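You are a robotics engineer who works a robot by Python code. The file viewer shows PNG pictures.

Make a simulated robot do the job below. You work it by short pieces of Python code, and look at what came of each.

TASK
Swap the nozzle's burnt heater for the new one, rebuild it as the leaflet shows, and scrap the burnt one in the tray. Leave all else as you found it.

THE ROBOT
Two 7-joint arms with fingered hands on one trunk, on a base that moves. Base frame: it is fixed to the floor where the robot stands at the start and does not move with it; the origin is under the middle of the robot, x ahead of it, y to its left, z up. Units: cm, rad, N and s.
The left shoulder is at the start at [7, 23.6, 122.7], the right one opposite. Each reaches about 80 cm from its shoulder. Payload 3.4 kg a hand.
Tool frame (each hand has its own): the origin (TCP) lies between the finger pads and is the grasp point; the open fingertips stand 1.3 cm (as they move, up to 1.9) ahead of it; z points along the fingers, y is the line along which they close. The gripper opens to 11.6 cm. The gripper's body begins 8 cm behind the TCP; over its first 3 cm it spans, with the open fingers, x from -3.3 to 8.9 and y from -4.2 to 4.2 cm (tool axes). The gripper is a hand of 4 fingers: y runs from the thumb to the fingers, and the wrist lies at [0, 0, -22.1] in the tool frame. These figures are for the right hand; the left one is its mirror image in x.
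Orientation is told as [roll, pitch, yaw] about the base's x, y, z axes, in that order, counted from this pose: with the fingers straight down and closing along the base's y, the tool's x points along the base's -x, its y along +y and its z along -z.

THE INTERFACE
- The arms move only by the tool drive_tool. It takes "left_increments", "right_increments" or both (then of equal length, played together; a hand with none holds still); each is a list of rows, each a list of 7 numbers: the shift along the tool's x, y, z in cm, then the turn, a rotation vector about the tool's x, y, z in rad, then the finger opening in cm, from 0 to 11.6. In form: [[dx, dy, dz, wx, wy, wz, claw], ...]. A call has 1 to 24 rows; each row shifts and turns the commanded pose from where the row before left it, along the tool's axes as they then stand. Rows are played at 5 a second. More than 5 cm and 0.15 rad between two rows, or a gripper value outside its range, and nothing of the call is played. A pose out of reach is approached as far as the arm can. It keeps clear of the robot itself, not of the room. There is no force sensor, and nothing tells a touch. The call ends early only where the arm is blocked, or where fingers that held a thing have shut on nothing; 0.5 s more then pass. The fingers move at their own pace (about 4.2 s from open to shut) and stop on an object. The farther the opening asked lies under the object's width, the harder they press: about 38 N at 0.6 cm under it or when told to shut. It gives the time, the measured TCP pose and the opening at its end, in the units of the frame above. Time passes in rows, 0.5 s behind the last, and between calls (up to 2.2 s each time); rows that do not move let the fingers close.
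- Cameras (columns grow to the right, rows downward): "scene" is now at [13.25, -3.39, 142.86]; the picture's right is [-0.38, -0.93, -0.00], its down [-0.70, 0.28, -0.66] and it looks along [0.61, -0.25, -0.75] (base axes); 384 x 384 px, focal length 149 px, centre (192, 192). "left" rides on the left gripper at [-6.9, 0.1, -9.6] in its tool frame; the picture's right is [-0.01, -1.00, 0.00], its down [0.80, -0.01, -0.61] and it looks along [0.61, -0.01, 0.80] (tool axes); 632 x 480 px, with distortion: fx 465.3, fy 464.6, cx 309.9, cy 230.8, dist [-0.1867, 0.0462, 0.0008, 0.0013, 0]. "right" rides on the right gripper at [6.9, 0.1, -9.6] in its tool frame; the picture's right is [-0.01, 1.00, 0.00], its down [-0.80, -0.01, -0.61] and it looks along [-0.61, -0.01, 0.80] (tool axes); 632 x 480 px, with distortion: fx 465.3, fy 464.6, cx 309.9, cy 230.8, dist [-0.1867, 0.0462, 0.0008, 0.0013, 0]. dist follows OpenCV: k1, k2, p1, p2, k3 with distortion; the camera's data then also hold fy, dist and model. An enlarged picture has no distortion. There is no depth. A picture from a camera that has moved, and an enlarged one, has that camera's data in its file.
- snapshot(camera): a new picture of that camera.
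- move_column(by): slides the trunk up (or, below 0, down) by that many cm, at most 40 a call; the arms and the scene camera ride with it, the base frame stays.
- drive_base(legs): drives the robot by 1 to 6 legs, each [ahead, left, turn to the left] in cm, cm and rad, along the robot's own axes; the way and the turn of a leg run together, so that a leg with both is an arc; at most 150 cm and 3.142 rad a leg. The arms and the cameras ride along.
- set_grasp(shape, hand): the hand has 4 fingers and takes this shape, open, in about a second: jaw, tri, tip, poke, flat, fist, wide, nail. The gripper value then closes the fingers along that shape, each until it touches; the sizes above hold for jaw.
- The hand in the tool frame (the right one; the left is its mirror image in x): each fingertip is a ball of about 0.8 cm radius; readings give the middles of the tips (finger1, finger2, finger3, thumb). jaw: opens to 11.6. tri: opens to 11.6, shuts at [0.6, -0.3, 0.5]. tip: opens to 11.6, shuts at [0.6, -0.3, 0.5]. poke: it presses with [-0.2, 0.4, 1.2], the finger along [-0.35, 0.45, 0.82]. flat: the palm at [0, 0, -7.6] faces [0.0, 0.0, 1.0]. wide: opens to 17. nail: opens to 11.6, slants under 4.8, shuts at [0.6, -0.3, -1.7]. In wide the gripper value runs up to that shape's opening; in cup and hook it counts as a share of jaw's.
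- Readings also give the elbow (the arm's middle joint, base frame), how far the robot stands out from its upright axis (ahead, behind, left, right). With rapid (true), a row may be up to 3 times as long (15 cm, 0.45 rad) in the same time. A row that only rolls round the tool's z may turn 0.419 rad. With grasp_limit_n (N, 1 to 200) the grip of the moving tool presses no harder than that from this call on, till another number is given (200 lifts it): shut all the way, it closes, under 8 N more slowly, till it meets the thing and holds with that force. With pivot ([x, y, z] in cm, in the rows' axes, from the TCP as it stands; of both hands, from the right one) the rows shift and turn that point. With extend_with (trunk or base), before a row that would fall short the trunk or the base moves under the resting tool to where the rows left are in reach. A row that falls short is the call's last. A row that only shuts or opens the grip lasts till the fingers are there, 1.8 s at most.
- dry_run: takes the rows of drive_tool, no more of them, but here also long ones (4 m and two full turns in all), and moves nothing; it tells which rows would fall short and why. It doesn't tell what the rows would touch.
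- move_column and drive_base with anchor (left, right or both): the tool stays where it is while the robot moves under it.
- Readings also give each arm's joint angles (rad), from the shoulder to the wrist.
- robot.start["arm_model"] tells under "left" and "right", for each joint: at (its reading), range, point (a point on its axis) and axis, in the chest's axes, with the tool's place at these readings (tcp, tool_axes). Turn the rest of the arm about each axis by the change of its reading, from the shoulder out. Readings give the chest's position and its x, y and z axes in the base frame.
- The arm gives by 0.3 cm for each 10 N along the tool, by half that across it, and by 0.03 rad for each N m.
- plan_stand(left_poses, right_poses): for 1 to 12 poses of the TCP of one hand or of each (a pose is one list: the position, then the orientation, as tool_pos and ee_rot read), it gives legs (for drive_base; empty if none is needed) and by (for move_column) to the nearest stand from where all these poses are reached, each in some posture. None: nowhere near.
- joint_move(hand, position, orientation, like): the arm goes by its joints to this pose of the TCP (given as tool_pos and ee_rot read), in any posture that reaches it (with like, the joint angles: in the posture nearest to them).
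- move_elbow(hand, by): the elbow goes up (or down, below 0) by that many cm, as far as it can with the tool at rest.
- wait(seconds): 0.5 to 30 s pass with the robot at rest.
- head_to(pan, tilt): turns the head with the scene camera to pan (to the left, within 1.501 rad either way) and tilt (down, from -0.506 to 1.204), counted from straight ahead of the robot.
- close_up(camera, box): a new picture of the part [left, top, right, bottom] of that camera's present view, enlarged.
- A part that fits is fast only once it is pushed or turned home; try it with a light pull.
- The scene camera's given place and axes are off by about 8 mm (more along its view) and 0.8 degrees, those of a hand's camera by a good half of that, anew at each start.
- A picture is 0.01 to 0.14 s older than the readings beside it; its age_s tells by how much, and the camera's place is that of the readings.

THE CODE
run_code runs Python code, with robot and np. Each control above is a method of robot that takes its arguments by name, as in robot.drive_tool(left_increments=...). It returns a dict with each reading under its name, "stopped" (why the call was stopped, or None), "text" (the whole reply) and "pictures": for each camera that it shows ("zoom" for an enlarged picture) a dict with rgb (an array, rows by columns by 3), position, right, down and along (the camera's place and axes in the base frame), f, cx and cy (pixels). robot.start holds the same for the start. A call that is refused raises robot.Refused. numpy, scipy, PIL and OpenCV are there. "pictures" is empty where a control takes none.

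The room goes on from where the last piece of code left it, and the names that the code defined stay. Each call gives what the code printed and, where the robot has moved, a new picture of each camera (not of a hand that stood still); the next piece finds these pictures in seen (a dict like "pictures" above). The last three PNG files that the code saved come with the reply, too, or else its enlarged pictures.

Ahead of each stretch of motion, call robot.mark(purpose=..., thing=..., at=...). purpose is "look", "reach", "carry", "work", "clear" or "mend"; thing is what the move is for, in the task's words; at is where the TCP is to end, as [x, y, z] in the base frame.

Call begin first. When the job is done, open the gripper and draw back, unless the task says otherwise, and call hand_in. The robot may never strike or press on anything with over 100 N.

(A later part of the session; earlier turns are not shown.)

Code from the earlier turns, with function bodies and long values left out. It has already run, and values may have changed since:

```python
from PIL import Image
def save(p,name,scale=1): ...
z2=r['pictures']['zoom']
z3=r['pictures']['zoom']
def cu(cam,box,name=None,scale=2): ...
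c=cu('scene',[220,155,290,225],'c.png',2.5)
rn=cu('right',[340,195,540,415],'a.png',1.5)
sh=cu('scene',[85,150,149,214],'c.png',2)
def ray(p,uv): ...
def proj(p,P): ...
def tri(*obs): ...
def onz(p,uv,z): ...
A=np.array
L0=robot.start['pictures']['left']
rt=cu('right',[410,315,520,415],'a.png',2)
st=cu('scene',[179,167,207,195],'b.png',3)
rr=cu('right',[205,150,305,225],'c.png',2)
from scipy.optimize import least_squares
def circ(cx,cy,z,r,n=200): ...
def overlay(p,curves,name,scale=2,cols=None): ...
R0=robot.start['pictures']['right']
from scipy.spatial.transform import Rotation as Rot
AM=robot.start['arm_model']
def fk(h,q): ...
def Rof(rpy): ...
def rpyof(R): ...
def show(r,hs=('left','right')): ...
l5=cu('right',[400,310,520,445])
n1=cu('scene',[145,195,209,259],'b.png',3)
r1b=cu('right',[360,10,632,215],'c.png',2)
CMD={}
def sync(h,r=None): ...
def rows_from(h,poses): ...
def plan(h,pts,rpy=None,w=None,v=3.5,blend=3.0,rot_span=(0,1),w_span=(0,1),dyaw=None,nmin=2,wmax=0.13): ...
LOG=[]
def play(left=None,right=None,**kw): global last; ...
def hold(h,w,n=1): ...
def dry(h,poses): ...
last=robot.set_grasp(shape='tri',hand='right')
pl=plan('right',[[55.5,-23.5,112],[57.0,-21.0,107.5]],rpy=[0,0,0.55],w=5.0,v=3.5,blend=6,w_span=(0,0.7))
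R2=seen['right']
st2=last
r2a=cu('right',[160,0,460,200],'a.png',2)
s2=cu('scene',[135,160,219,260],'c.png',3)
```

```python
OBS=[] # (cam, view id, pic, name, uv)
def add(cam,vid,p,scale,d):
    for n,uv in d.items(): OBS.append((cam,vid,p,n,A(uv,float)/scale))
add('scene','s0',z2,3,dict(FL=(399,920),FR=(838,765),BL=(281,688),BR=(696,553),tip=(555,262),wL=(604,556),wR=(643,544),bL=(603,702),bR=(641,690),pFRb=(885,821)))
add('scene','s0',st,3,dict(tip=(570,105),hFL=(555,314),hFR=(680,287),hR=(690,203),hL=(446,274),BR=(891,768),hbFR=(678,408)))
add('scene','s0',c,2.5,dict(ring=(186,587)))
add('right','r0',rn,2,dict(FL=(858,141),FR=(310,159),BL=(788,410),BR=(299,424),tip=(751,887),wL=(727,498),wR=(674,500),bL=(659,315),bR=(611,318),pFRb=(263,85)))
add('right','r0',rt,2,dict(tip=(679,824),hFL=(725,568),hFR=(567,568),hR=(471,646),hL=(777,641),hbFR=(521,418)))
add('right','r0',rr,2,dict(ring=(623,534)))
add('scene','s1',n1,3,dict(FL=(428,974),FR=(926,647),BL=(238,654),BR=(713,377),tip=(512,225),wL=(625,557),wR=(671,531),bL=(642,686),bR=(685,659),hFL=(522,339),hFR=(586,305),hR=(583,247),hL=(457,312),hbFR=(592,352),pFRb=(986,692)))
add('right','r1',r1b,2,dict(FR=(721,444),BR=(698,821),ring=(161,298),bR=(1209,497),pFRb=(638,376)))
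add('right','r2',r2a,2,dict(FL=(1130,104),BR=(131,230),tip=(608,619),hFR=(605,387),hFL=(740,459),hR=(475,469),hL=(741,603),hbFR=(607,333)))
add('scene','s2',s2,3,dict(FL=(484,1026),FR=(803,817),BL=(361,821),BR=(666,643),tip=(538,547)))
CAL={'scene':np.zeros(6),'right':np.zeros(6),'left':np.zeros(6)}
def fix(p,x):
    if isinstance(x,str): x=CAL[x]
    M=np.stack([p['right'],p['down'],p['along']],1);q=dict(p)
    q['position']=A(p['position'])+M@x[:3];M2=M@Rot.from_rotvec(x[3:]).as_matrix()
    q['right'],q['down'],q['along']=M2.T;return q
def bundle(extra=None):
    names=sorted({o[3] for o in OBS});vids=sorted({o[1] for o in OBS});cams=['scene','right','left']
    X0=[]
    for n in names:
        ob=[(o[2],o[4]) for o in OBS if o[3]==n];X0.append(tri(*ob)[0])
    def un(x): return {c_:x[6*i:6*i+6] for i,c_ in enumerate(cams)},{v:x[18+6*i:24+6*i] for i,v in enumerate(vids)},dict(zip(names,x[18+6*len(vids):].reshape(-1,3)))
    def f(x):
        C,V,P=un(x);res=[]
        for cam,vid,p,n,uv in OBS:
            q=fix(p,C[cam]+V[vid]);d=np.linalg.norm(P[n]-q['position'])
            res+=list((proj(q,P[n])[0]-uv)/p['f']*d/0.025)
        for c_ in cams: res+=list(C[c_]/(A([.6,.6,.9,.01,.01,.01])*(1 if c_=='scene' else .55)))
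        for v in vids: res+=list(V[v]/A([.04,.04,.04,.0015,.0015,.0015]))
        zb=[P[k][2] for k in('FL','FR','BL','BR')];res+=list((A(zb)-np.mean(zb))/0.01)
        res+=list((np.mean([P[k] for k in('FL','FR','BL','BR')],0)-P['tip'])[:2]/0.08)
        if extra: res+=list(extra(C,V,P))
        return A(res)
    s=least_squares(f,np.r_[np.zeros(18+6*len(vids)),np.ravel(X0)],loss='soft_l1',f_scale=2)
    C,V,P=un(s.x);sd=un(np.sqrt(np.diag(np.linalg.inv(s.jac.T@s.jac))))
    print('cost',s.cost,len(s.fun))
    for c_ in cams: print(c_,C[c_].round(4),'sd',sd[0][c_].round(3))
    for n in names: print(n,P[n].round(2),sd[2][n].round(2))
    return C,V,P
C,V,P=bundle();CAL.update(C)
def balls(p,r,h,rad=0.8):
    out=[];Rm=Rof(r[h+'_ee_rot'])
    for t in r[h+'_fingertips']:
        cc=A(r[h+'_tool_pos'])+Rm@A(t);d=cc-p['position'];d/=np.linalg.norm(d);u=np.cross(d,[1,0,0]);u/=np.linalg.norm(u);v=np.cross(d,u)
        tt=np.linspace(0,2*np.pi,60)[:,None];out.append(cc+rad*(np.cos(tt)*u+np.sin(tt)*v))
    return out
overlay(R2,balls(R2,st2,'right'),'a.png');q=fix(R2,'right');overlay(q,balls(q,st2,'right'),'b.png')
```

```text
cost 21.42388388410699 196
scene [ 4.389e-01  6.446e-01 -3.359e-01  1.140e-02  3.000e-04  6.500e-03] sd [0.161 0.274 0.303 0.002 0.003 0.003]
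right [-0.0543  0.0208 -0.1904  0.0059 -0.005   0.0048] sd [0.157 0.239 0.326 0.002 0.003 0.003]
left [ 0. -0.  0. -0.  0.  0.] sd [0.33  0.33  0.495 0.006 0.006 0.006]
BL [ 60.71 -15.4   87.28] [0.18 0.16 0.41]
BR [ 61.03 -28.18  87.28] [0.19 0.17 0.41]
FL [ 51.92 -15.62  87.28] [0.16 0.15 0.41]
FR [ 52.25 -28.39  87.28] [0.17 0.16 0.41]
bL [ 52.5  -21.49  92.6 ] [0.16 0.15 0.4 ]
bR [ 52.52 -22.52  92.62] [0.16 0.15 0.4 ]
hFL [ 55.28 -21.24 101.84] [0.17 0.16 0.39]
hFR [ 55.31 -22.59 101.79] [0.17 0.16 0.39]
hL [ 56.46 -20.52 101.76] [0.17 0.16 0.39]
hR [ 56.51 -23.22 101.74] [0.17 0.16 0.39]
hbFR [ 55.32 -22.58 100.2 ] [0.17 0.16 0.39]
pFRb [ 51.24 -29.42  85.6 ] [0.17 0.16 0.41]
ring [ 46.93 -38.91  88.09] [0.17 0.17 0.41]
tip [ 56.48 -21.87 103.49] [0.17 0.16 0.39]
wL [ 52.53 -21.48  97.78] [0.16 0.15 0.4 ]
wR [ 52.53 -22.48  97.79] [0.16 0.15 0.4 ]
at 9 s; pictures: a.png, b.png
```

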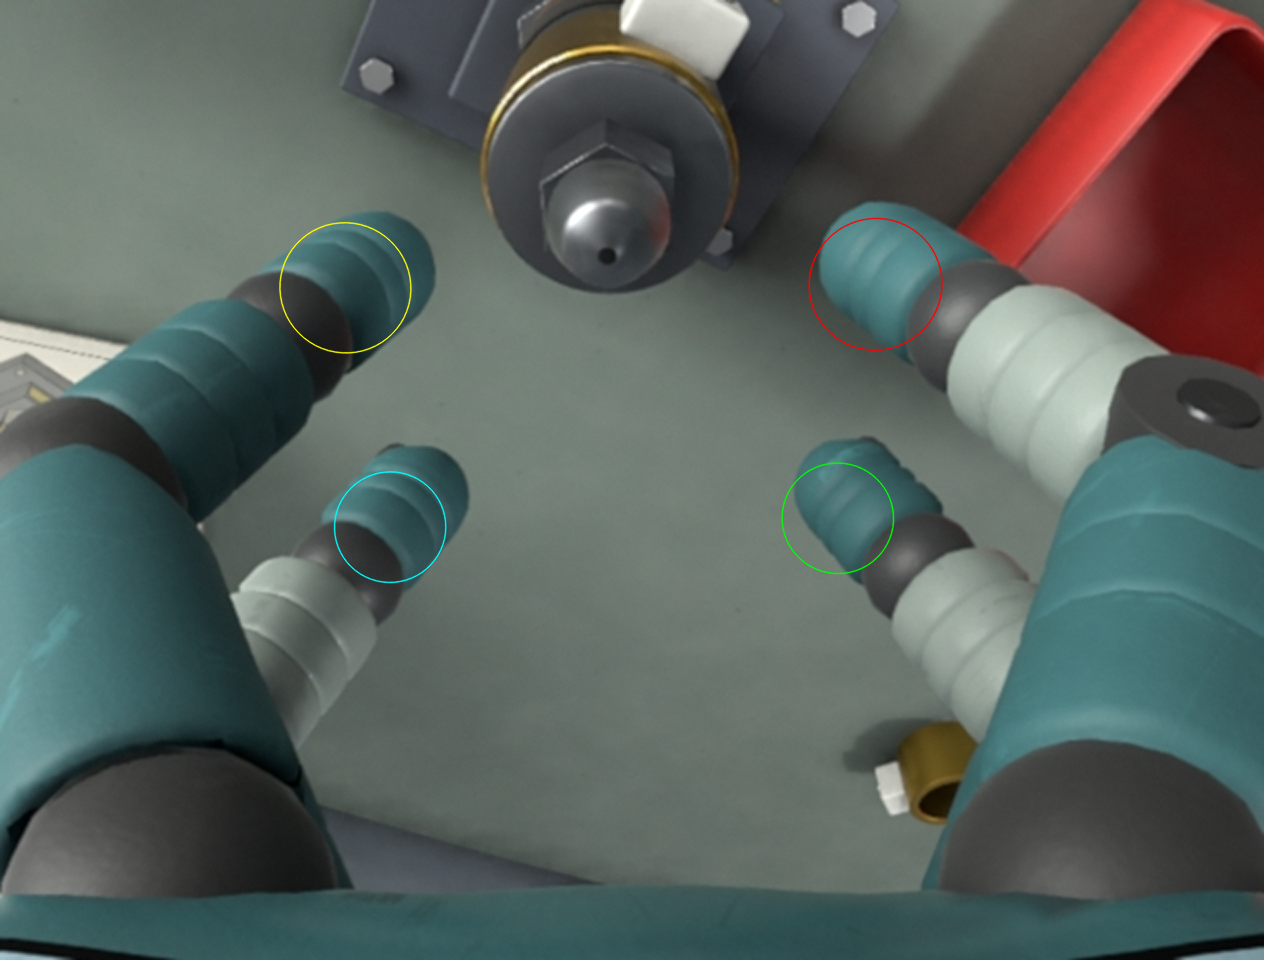

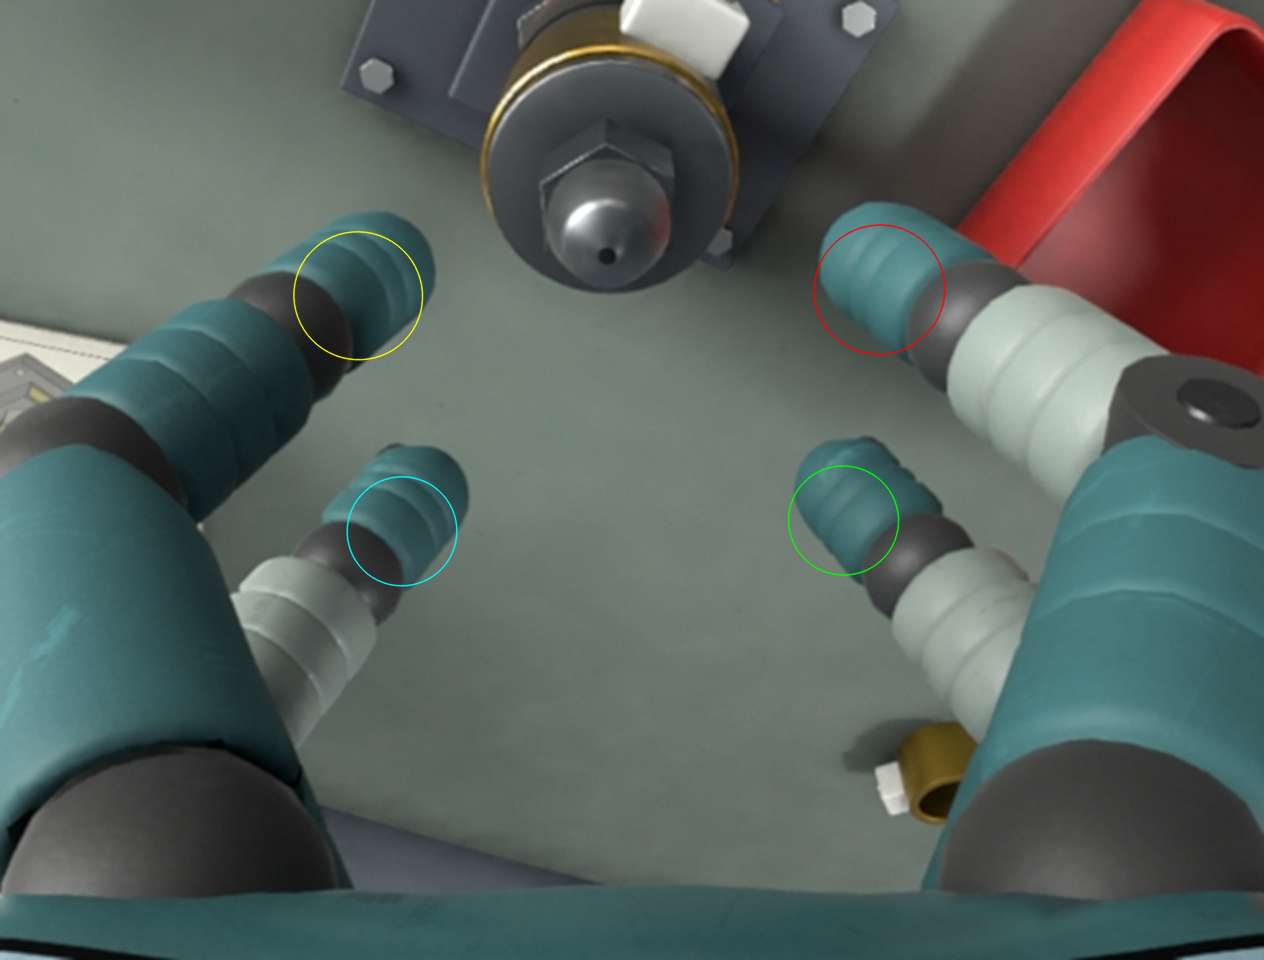

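```python
st0=robot.start
overlay(R0,balls(R0,st0,'right'),'a.png');overlay(L0,balls(L0,st0,'left'),'b.png')
q=fix(c,'scene');overlay(q,balls(q,st0,'right'),'c1.png',2);q=fix(s2,'scene');overlay(q,balls(q,st2,'right'),'c2.png',2)
q=fix(z3,'scene');overlay(q,balls(q,st0,'left'),'c3.png',2);q=fix(sh,'scene');overlay(q,balls(q,st0,'left'),'c4.png',2)
I=[A(Image.open(f'c{i}.png')) for i in (1,2,3,4)]
Image.fromarray(np.vstack([np.hstack(I[:2]),np.hstack(I[2:])])).save('c.png')
import os
for i in (1,2,3,4): os.remove(f'c{i}.png')
Image.open('a.png').save('a.png');Image.open('b.png').save('b.png')
```

```text
at 9 s; pictures: c.png, a.png, b.png
```

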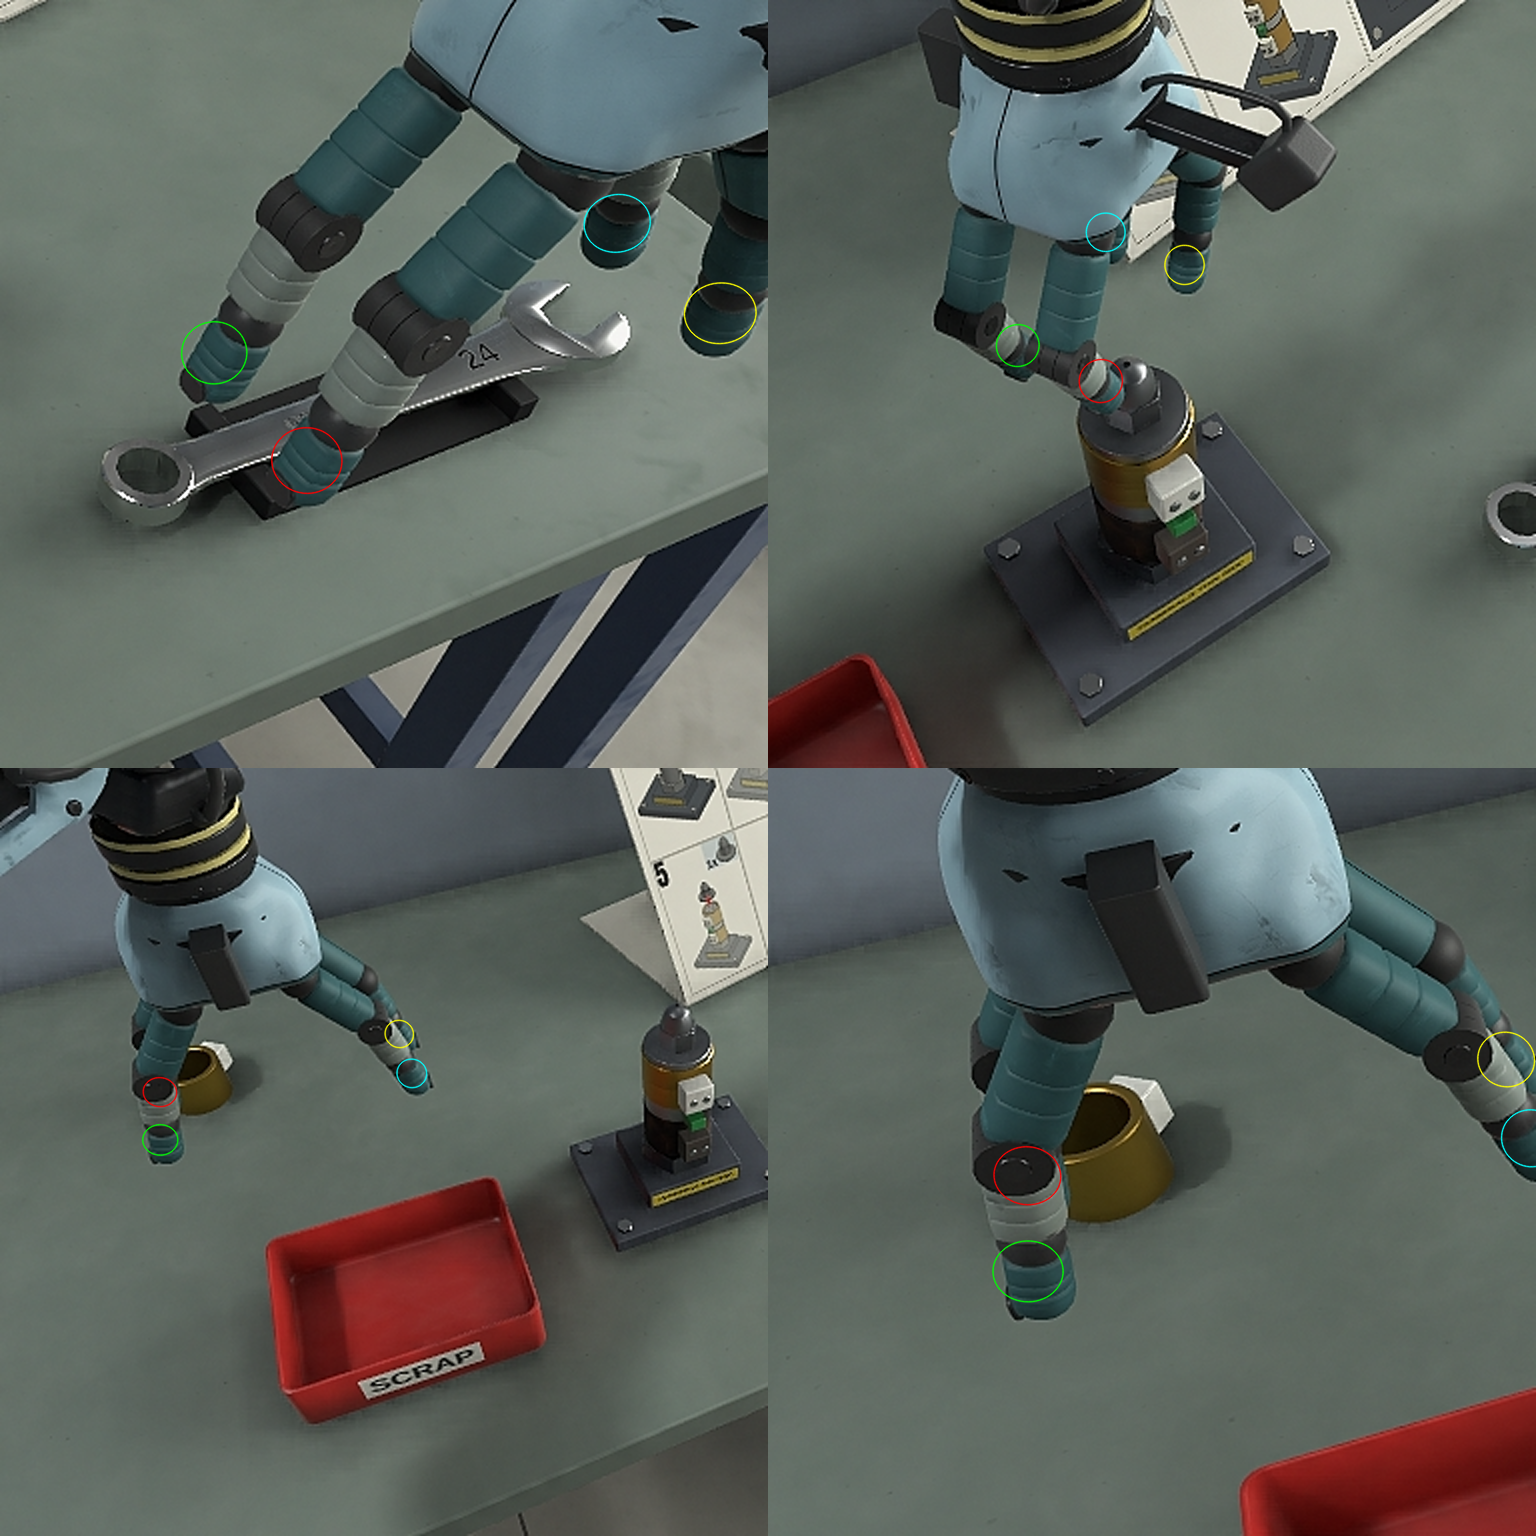

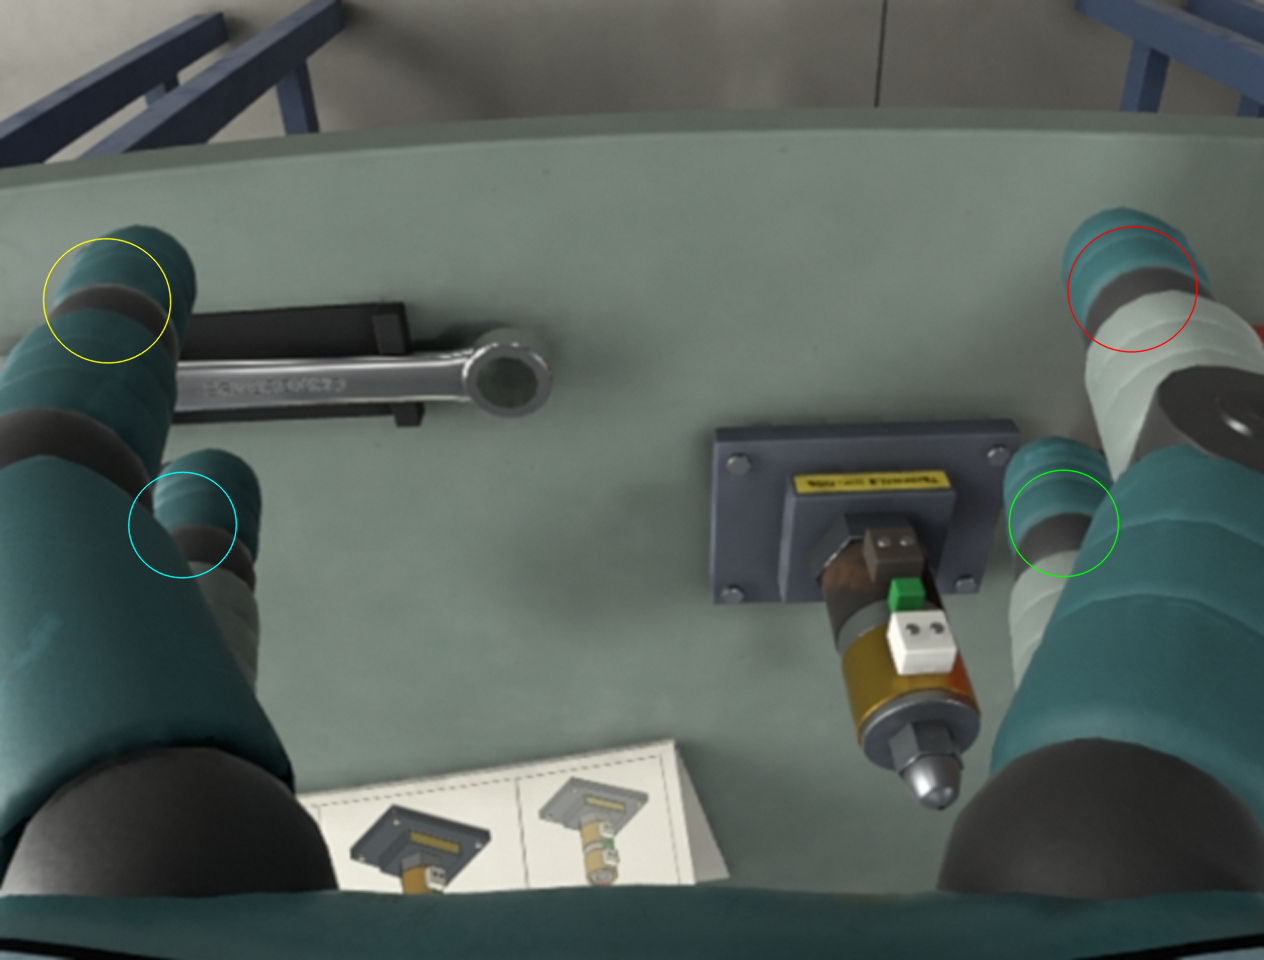

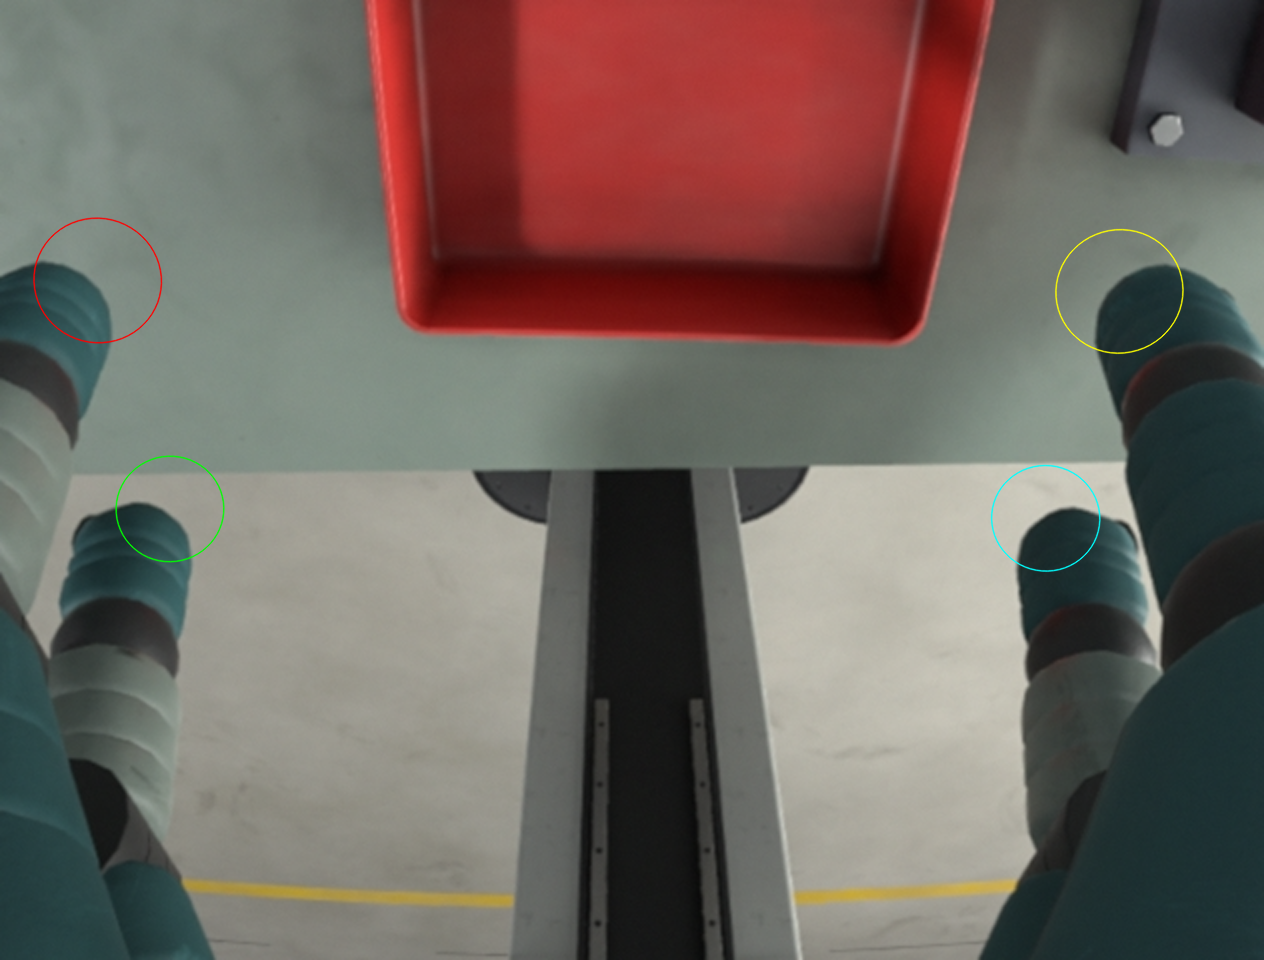

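```python
TOBS=[]
def addt(cam,vid,p,r,h,scale,d):
    for i,uv in d.items():
        t=A(r[h+'_fingertips'][i],float);TOBS.append((cam,vid,p,A(r[h+'_tool_pos']),Rof(r[h+'_ee_rot']),t,A(uv,float)/scale,cam==h))
addt('right','r0',R0,st0,'right',2,{3:(135,286),2:(211,499),0:(1122,268),1:(1055,487)})
addt('right','r2',R2,st2,'right',2,{3:(376,270),2:(419,496),0:(880,262),1:(845,488)})
addt('left','l0',L0,st0,'left',2,{0:(45,328),1:(135,557),2:(1073,563),3:(1162,331)})
addt('scene','s0',c,st0,'right',2,{0:(309,473),1:(216,371),2:(612,239),3:(716,325)})
addt('scene','s2',s2,st2,'right',2,{3:(418,274),0:(336,393)})
addt('scene','s0',sh,st0,'left',2,{1:(273,522)})
addt('scene','s0',z3,st0,'left',2,{2:(417,312)})
add('left','l0',L0,2,dict(FL=(1166,130)))
def extra(C,V,P):
    res=[]
    for cam,vid,p,tp,Rm,t,uv,own in TOBS:
        q=fix(p,C[cam]+(0 if own else V[vid]));X=tp+Rm@t;d=np.linalg.norm(X-q['position'])
        res+=list((proj(q,X)[0]-uv)/p['f']*d/(0.07 if own else 0.12))
    return res
C,V,P=bundle(extra);CAL.update(C);print(np.round(extra(C,V,P),1))
def ik(h,pos,yaw,base,q0,zc=122.7):
    Rb=Rot.from_euler('z',base[2]).as_matrix();pl=Rb.T@(A(pos)-A([base[0],base[1],zc]));Rl=Rb.T@Rof([0,0,yaw])
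    rg=A(AM[h]['range']);
    def f(q):
        p,R,_=fk(h,q);m=np.minimum(q-rg[:,0],rg[:,1]-q)
        return np.r_[p-pl,30*Rot.from_matrix(R.T@Rl).as_rotvec(),0.01*(q-q0),0.2*np.exp(-m/0.15)]
    s=least_squares(f,np.clip(q0,rg[:,0]+.01,rg[:,1]-.01),bounds=(rg[:,0],rg[:,1]))
    return s.x.round(2),round(np.linalg.norm(s.fun[:6]),2),np.minimum(s.x-rg[:,0],rg[:,1]-s.x).min().round(2)
for base in [(22,-6.5,-0.05),(23,-6,-0.03)]:
    print(base)
    for pos,y in [((58.3,-20.6,101.5),.55),((58.3,-20.6,107),.55),((54,-44,110),.55)]: print('R',pos,ik('right',pos,y,base,A(st2['right_joint angles'])))
    for pos,y in [((56.6,-21.7,93),0),((56.6,-21.7,106),0),((52,0,91),0),((52,0,100),0),((80.3,14.3,88),2.63),((72,-8,88),0),((70,4,88),0),((53.6,3,108.4),0)]: print('L',pos,ik('left',pos,y,base,A(st2['left_joint angles'])))
```

```text
cost 38.646170446334295 244
scene [ 3.185e-01  2.185e-01 -7.215e-01  1.160e-02  4.000e-04  7.500e-03] sd [0.119 0.09  0.08  0.002 0.002 0.002]
right [-0.1399  0.4479 -0.5156  0.0052 -0.0045  0.0053] sd [0.041 0.035 0.053 0.002 0.002 0.002]
left [ 0.0647 -0.6826  1.0266 -0.003  -0.0016  0.0039] sd [0.072 0.065 0.059 0.004 0.004 0.003]
BL [ 60.97 -15.36  87.68] [0.08 0.06 0.09]
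BR [ 61.28 -28.18  87.68] [0.08 0.06 0.09]
FL [ 52.14 -15.57  87.68] [0.06 0.05 0.09]
FR [ 52.47 -28.39  87.68] [0.07 0.05 0.09]
bL [ 52.73 -21.47  93.01] [0.06 0.04 0.09]
bR [ 52.74 -22.5   93.04] [0.06 0.04 0.08]
hFL [ 55.51 -21.22 102.29] [0.05 0.04 0.07]
hFR [ 55.54 -22.58 102.23] [0.05 0.04 0.07]
hL [ 56.69 -20.5  102.21] [0.06 0.04 0.07]
hR [ 56.75 -23.21 102.18] [0.06 0.04 0.07]
hbFR [ 55.55 -22.57 100.64] [0.05 0.04 0.07]
pFRb [ 51.46 -29.42  85.98] [0.07 0.05 0.1 ]
ring [ 47.14 -38.95  88.45] [0.07 0.06 0.1 ]
tip [ 56.71 -21.86 103.94] [0.05 0.04 0.07]
wL [ 52.75 -21.46  98.21] [0.06 0.04 0.08]
wR [ 52.76 -22.46  98.22] [0.06 0.04 0.08]
[ 1.4 -1.  -0.2  0.4  0.1 -0.6  1.4  1.7 -0.8 -0.6 -1.5  0.9 -0.6 -0.2
 -0.5  0.3  0.3 -1.2  0.   0.5  0.1  0.6 -0.4 -0.5 -0.9  0.6 -0.7 -0.6
  0.  -0.2 -0.5  0.8  0.6  0.4  0.4 -0.5 -0.2 -0.4 -0.9  0.7]
(22, -6.5, -0.05)
R (58.3, -20.6, 101.5) (array([-0.99,  2.45,  1.  ,  2.16, -1.28,  1.19,  2.26]), np.float64(0.0), np.float64(0.11))
R (58.3, -20.6, 107) (array([-0.92,  2.41,  1.12,  2.14, -1.16,  1.33,  2.22]), np.float64(0.0), np.float64(0.15))
R (54, -44, 110) (array([-0.74,  1.54,  1.08,  2.2 , -1.38,  1.85,  1.61]), np.float64(0.0), np.float64(0.15))
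L (56.6, -21.7, 93) (array([ 1.36, -0.15, -1.61,  1.42, -1.78,  1.53,  0.06]), np.float64(0.0), np.float64(0.25))
L (56.6, -21.7, 106) (array([ 1.8 , -0.15, -1.61,  1.44, -1.34,  1.53,  0.05]), np.float64(0.0), np.float64(0.25))
L (52, 0, 91) (array([ 1.42,  0.65, -1.79,  2.28, -1.86,  1.42,  0.15]), np.float64(0.0), np.float64(0.23))
L (52, 0, 100) (array([ 1.73,  0.66, -1.73,  2.34, -1.52,  1.44,  0.15]), np.float64(0.0), np.float64(0.17))
L (80.3, 14.3, 88) (array([ 1.3 ,  0.59, -1.52,  1.12, -1.73,  1.38,  1.65]), np.float64(0.0), np.float64(0.63))
L (72, -8, 88) (array([ 1.34,  0.18, -1.66,  1.23, -1.74,  1.38, -0.45]), np.float64(0.0), np.float64(0.58))
L (70, 4, 88) (array([ 1.33,  0.61, -1.65,  1.62, -1.78,  1.37, -0.48]), np.float64(0.0), np.float64(0.64))
L (53.6, 3, 108.4) (array([ 2.06,  0.78, -1.74,  2.31, -1.19,  1.48, -0.04]), np.float64(0.0), np.float64(0.2))
(23, -6, -0.03)
R (58.3, -20.6, 101.5) (array([-0.94,  2.4 ,  0.96,  2.23, -1.28,  1.18,  2.28]), np.float64(0.0), np.float64(0.16))
R (58.3, -20.6, 107) (array([-0.88,  2.36,  1.08,  2.2 , -1.16,  1.33,  2.24]), np.float64(0.0), np.float64(0.2))
R (54, -44, 110) (array([-0.88,  1.46,  1.24,  2.24, -1.39,  1.9 ,  1.59]), np.float64(0.0), np.float64(0.11))
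L (56.6, -21.7, 93) (array([ 1.33, -0.19, -1.6 ,  1.4 , -1.8 ,  1.55,  0.06]), np.float64(0.0), np.float64(0.21))
L (56.6, -21.7, 106) (array([ 1.79, -0.19, -1.59,  1.42, -1.35,  1.54,  0.07]), np.float64(0.0), np.float64(0.21))
L (52, 0, 91) (array([ 1.43,  0.6 , -1.8 ,  2.28, -1.86,  1.42,  0.18]), np.float64(0.0), np.float64(0.23))
L (52, 0, 100) (array([ 1.73,  0.61, -1.73,  2.34, -1.52,  1.43,  0.18]), np.float64(0.0), np.float64(0.17))
L (80.3, 14.3, 88) (array([ 1.3 ,  0.57, -1.53,  1.15, -1.74,  1.38,  1.68]), np.float64(0.0), np.float64(0.62))
L (72, -8, 88) (array([ 1.34,  0.15, -1.66,  1.23, -1.75,  1.38, -0.43]), np.float64(0.0), np.float64(0.55))
L (70, 4, 88) (array([ 1.33,  0.58, -1.66,  1.64, -1.78,  1.37, -0.45]), np.float64(0.0), np.float64(0.64))
L (53.6, 3, 108.4) (array([ 2.04,  0.74, -1.71,  2.32, -1.19,  1.47, -0.01]), np.float64(0.0), np.float64(0.2))
at 9 s; pictures: none, as the robot has not moved
```

```python
AX=A([56.71,-21.86]);ZT=86.0;PSI=0.025
robot.mark(purpose='reach',thing='nozzle tip',at=[58.3,-20.9,102.15])
last=robot.drive_base(legs=[[5.8,-0.2,0.14]],anchor='both');show(last)
sync('left');sync('right')
ya=PSI+np.pi/6
tg=A([*(AX+1.88*A([np.cos(ya),np.sin(ya)])),102.15])
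pl=plan('right',[tg+[0,0,2.5],tg],rpy=[0,0,ya],w=3.8,v=1.5,blend=2)
dry('right',pl)
r3a=cu('right',[160,0,460,200],'a.png',2)
s3=cu('scene',[135,180,235,280],'c.png',3)
```

```text
t 10.4 stopped: None
left [53.63, 3.12, 108.47] [0.003, -0.006, 0.002] w 11.59 jaw tips [[-1.96, 6.57, 0.48], [1.87, 6.64, 0.48], [1.91, -6.6, 0.45], [-1.86, -6.59, 0.56]] q [1.524, 0.759, -1.21, 2.386, -1.358, 1.824, 0.136] elbow [54.47, 32.7, 122.6]
right [56.72, -21.45, 108.18] [0.0, -0.009, 0.526] w 4.86 tri tips [[1.87, 3.2, 0.54], [-1.85, 3.21, 0.52], [-1.87, -3.25, 0.41], [1.86, -3.27, 0.6]] q [-1.058, 2.286, 1.34, 2.274, -1.218, 1.48, 2.353] elbow [45.67, -50.05, 131.87]
base [24.03, -6.21, -0.06] chest [23.78, -6.3, 122.64]
every row is in reach
right fingertips at the last pose, as now bent (base frame): [[55.1, -19.1, 101.6], [58.3, -17.1, 101.6], [61.7, -22.6, 101.6], [58.5, -24.6, 101.6]]
at 10 s; pictures: scene, a.png, c.png
```

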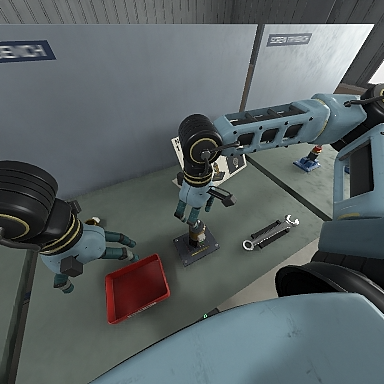

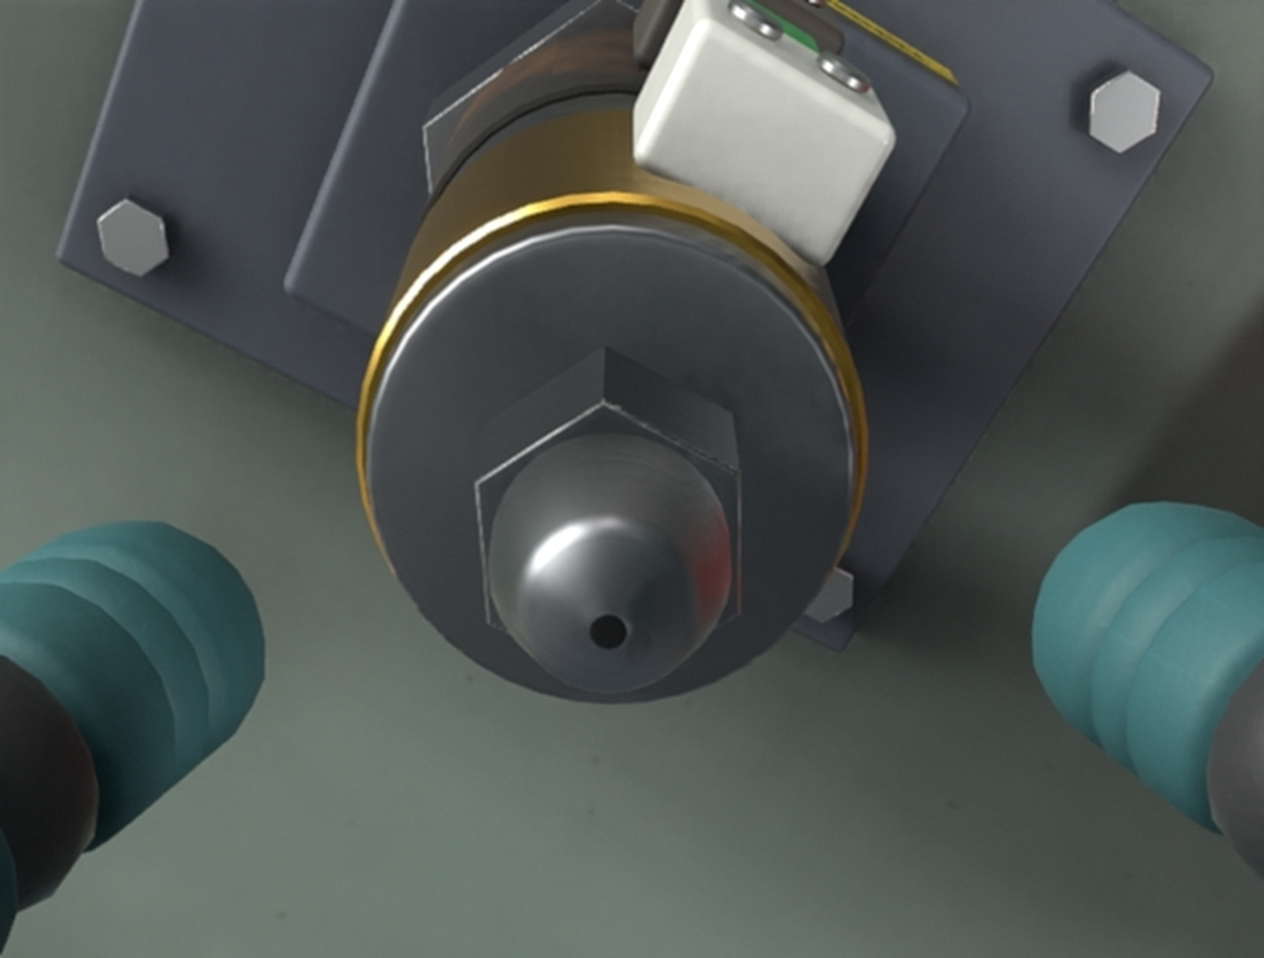

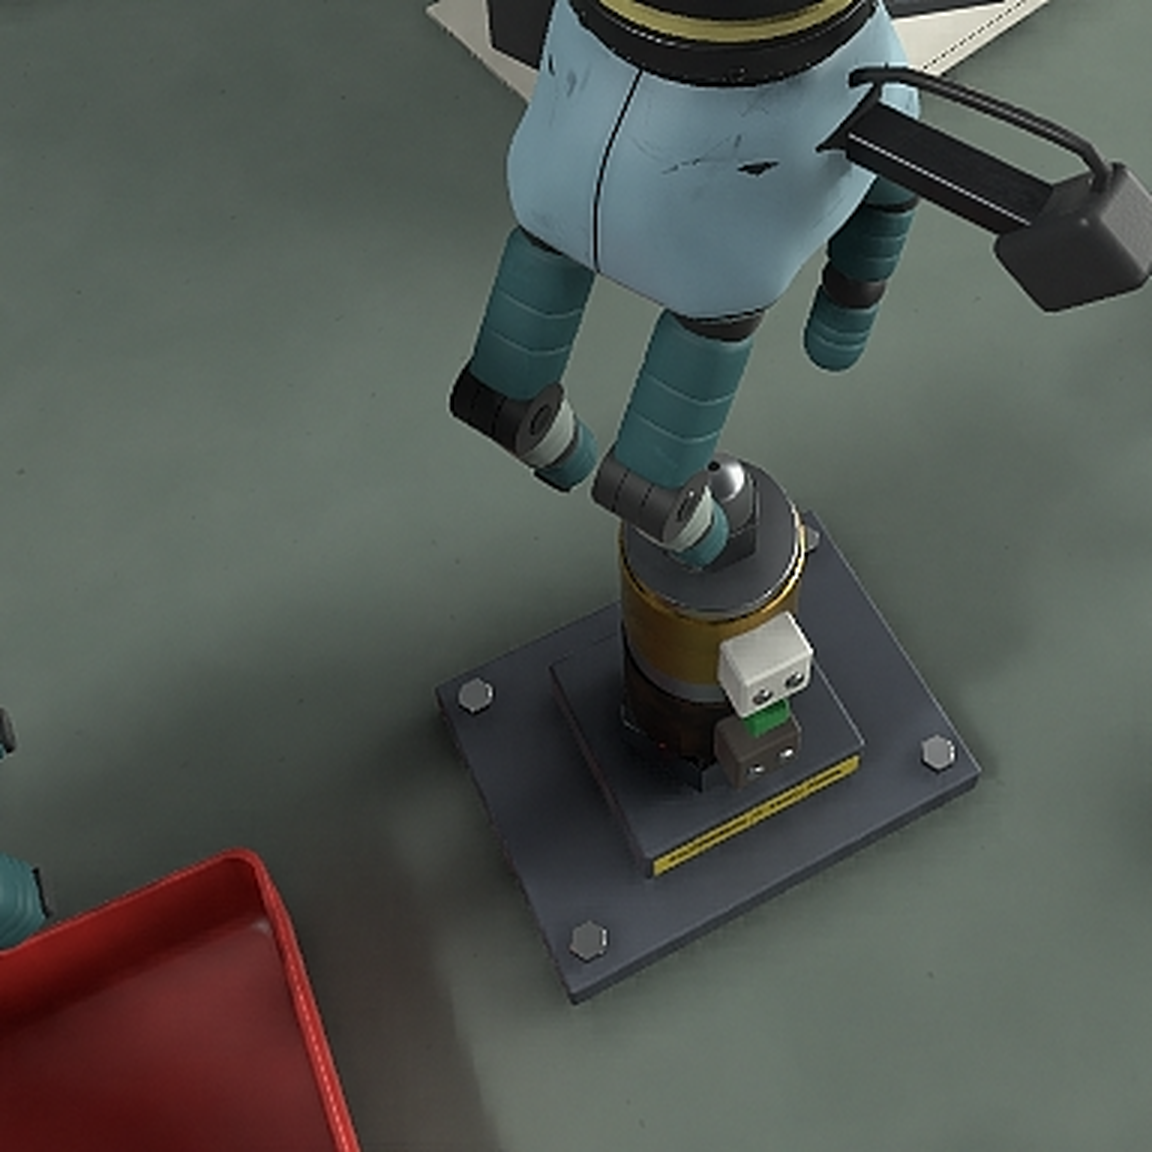

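```python
st3=last
add('right','r3',r3a,2,dict(FL=(1124,111),BR=(133,237),tip=(608,631),hFR=(604,402),hFL=(738,473),hR=(476,484),hL=(738,615),hbFR=(606,346)))
add('scene','s3',s3,3,dict(FL=(589,940),FR=(938,751),BL=(476,692),tip=(713,466),wL=(763,695),wR=(795,679)))
play(right=pl)
p=fix(cu('right',[130,0,490,270]),'right')
def hexa(c_,z,r,psi): 
    t=psi+np.pi/6+np.arange(7)*np.pi/3;return np.stack([c_[0]+r*np.cos(t),c_[1]+r*np.sin(t),np.full(7,z)],1)
overlay(p,balls(p,last,'right')+[hexa(AX,102.23,1.37,PSI),circ(*AX,100.63,2.4),[[*AX,103.94]]],'a.png')
```

```text
rows 6
t 12.0 stopped: None
right [58.57, -20.87, 102.07] [0.004, 0.0, 0.544] w 3.7 tri tips [[1.94, 2.49, 0.37], [-1.87, 2.57, 0.47], [-1.91, -2.62, 0.34], [1.9, -2.66, 0.52]] q [-0.974, 2.416, 1.03, 2.234, -1.283, 1.218, 2.306] elbow [47.38, -47.62, 133.93]
base [24.02, -6.22, -0.06] chest [23.82, -6.35, 122.82]
right cmd [ 58.31 -20.88 102.15] [0.    0.    0.549] meas-cmd [ 0.26  0.01 -0.08]
at 12 s; pictures: scene, right, a.png
```

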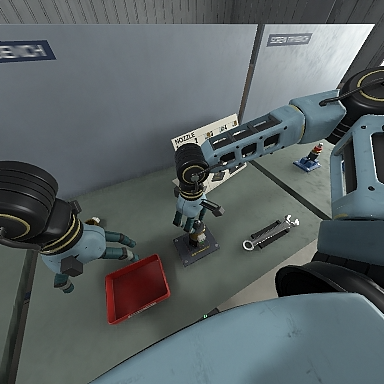

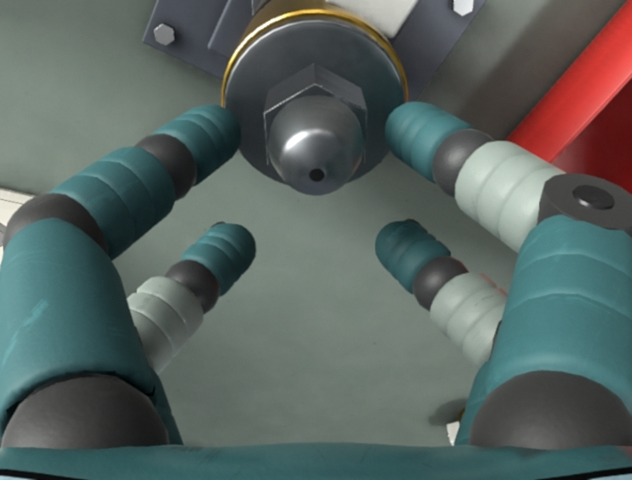

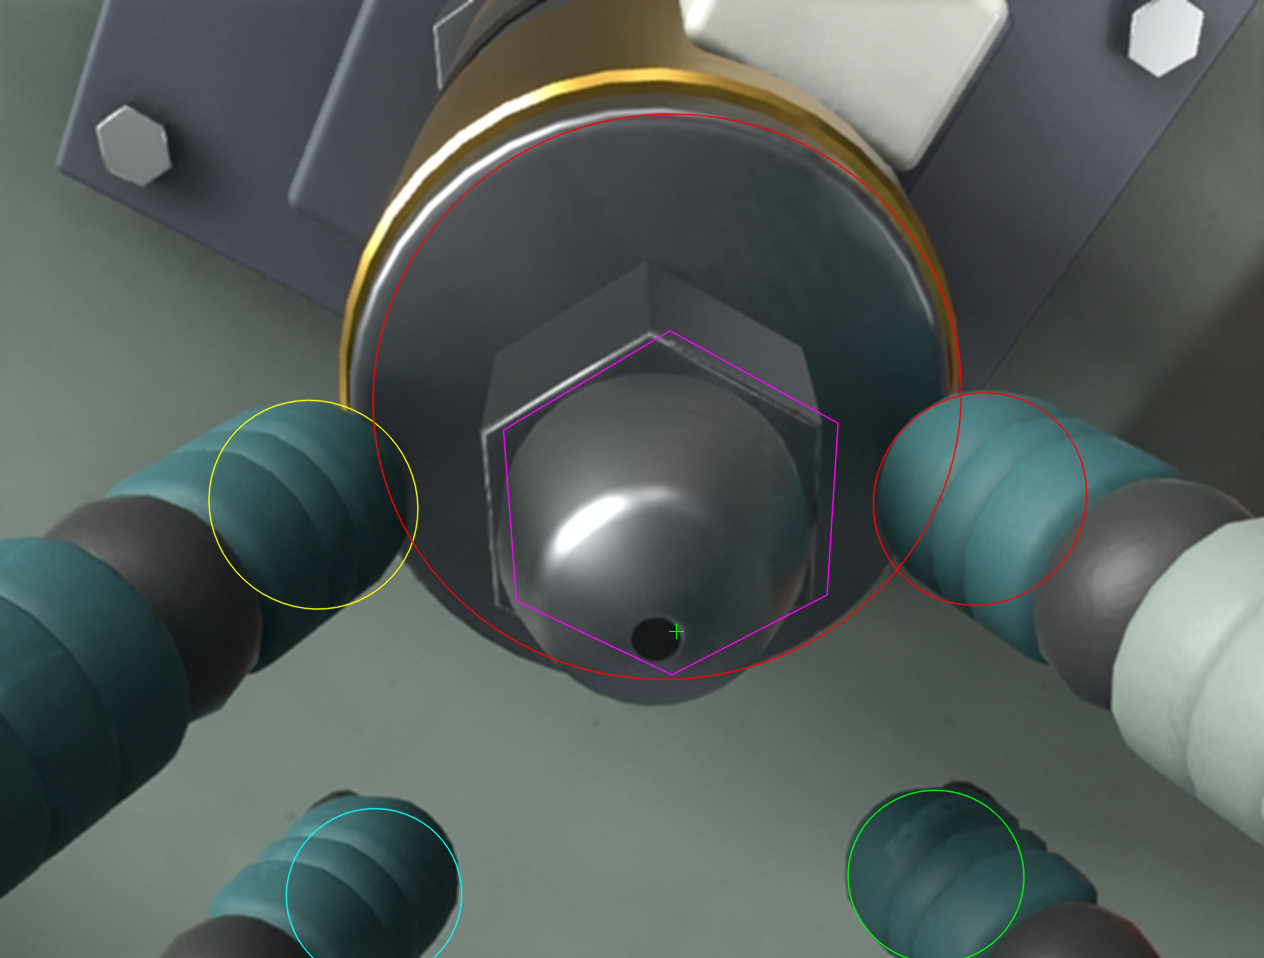

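```python
p_pre=p;st4=last
robot.mark(purpose='work',thing='nozzle tip',at=[58.3,-20.9,102.7])
play(right=hold('right',1.6,2))
g0=cu('right',[130,0,490,270],'a.png');st5=last;TIPCMD=[x.copy() if hasattr(x,'copy') else x for x in CMD['right']]
play(right=plan('right',[CMD['right'][0]+[0,0,0.5]],v=0.3))
g1=cu('right',[130,0,490,270],'b.png')
cu('scene',[175,205,225,255],'c.png',3);
```

```text
rows 2
t 13.6 stopped: None
right [58.57, -20.89, 102.07] [0.004, 0.0, 0.544] w 1.79 tri tips [[1.83, 1.84, 0.37], [-1.93, 0.59, -0.01], [-1.83, -0.63, 0.1], [1.92, -1.67, 0.4]] q [-0.974, 2.416, 1.03, 2.234, -1.283, 1.22, 2.306] elbow [47.38, -47.62, 133.93]
base [24.02, -6.21, -0.06] chest [23.82, -6.35, 122.82]
right cmd [ 58.31 -20.88 102.15] [0.    0.    0.549] meas-cmd [ 0.26 -0.01 -0.08]
rows 2
t 14.7 stopped: None
right [58.49, -20.93, 102.29] [0.005, -0.005, 0.545] w 1.69 tri tips [[1.92, 1.8, 0.49], [-1.88, 0.6, 0.07], [-1.84, -0.66, 0.18], [1.92, -1.67, 0.4]] q [-0.965, 2.412, 1.033, 2.243, -1.281, 1.218, 2.309] elbow [46.92, -47.45, 133.86]
base [24.02, -6.22, -0.06] chest [23.93, -6.39, 122.65]
right cmd [ 58.31 -20.88 102.65] [0.    0.    0.549] meas-cmd [ 0.18 -0.05 -0.36]
at 15 s; pictures: scene, right, a.png, b.png, c.png
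```

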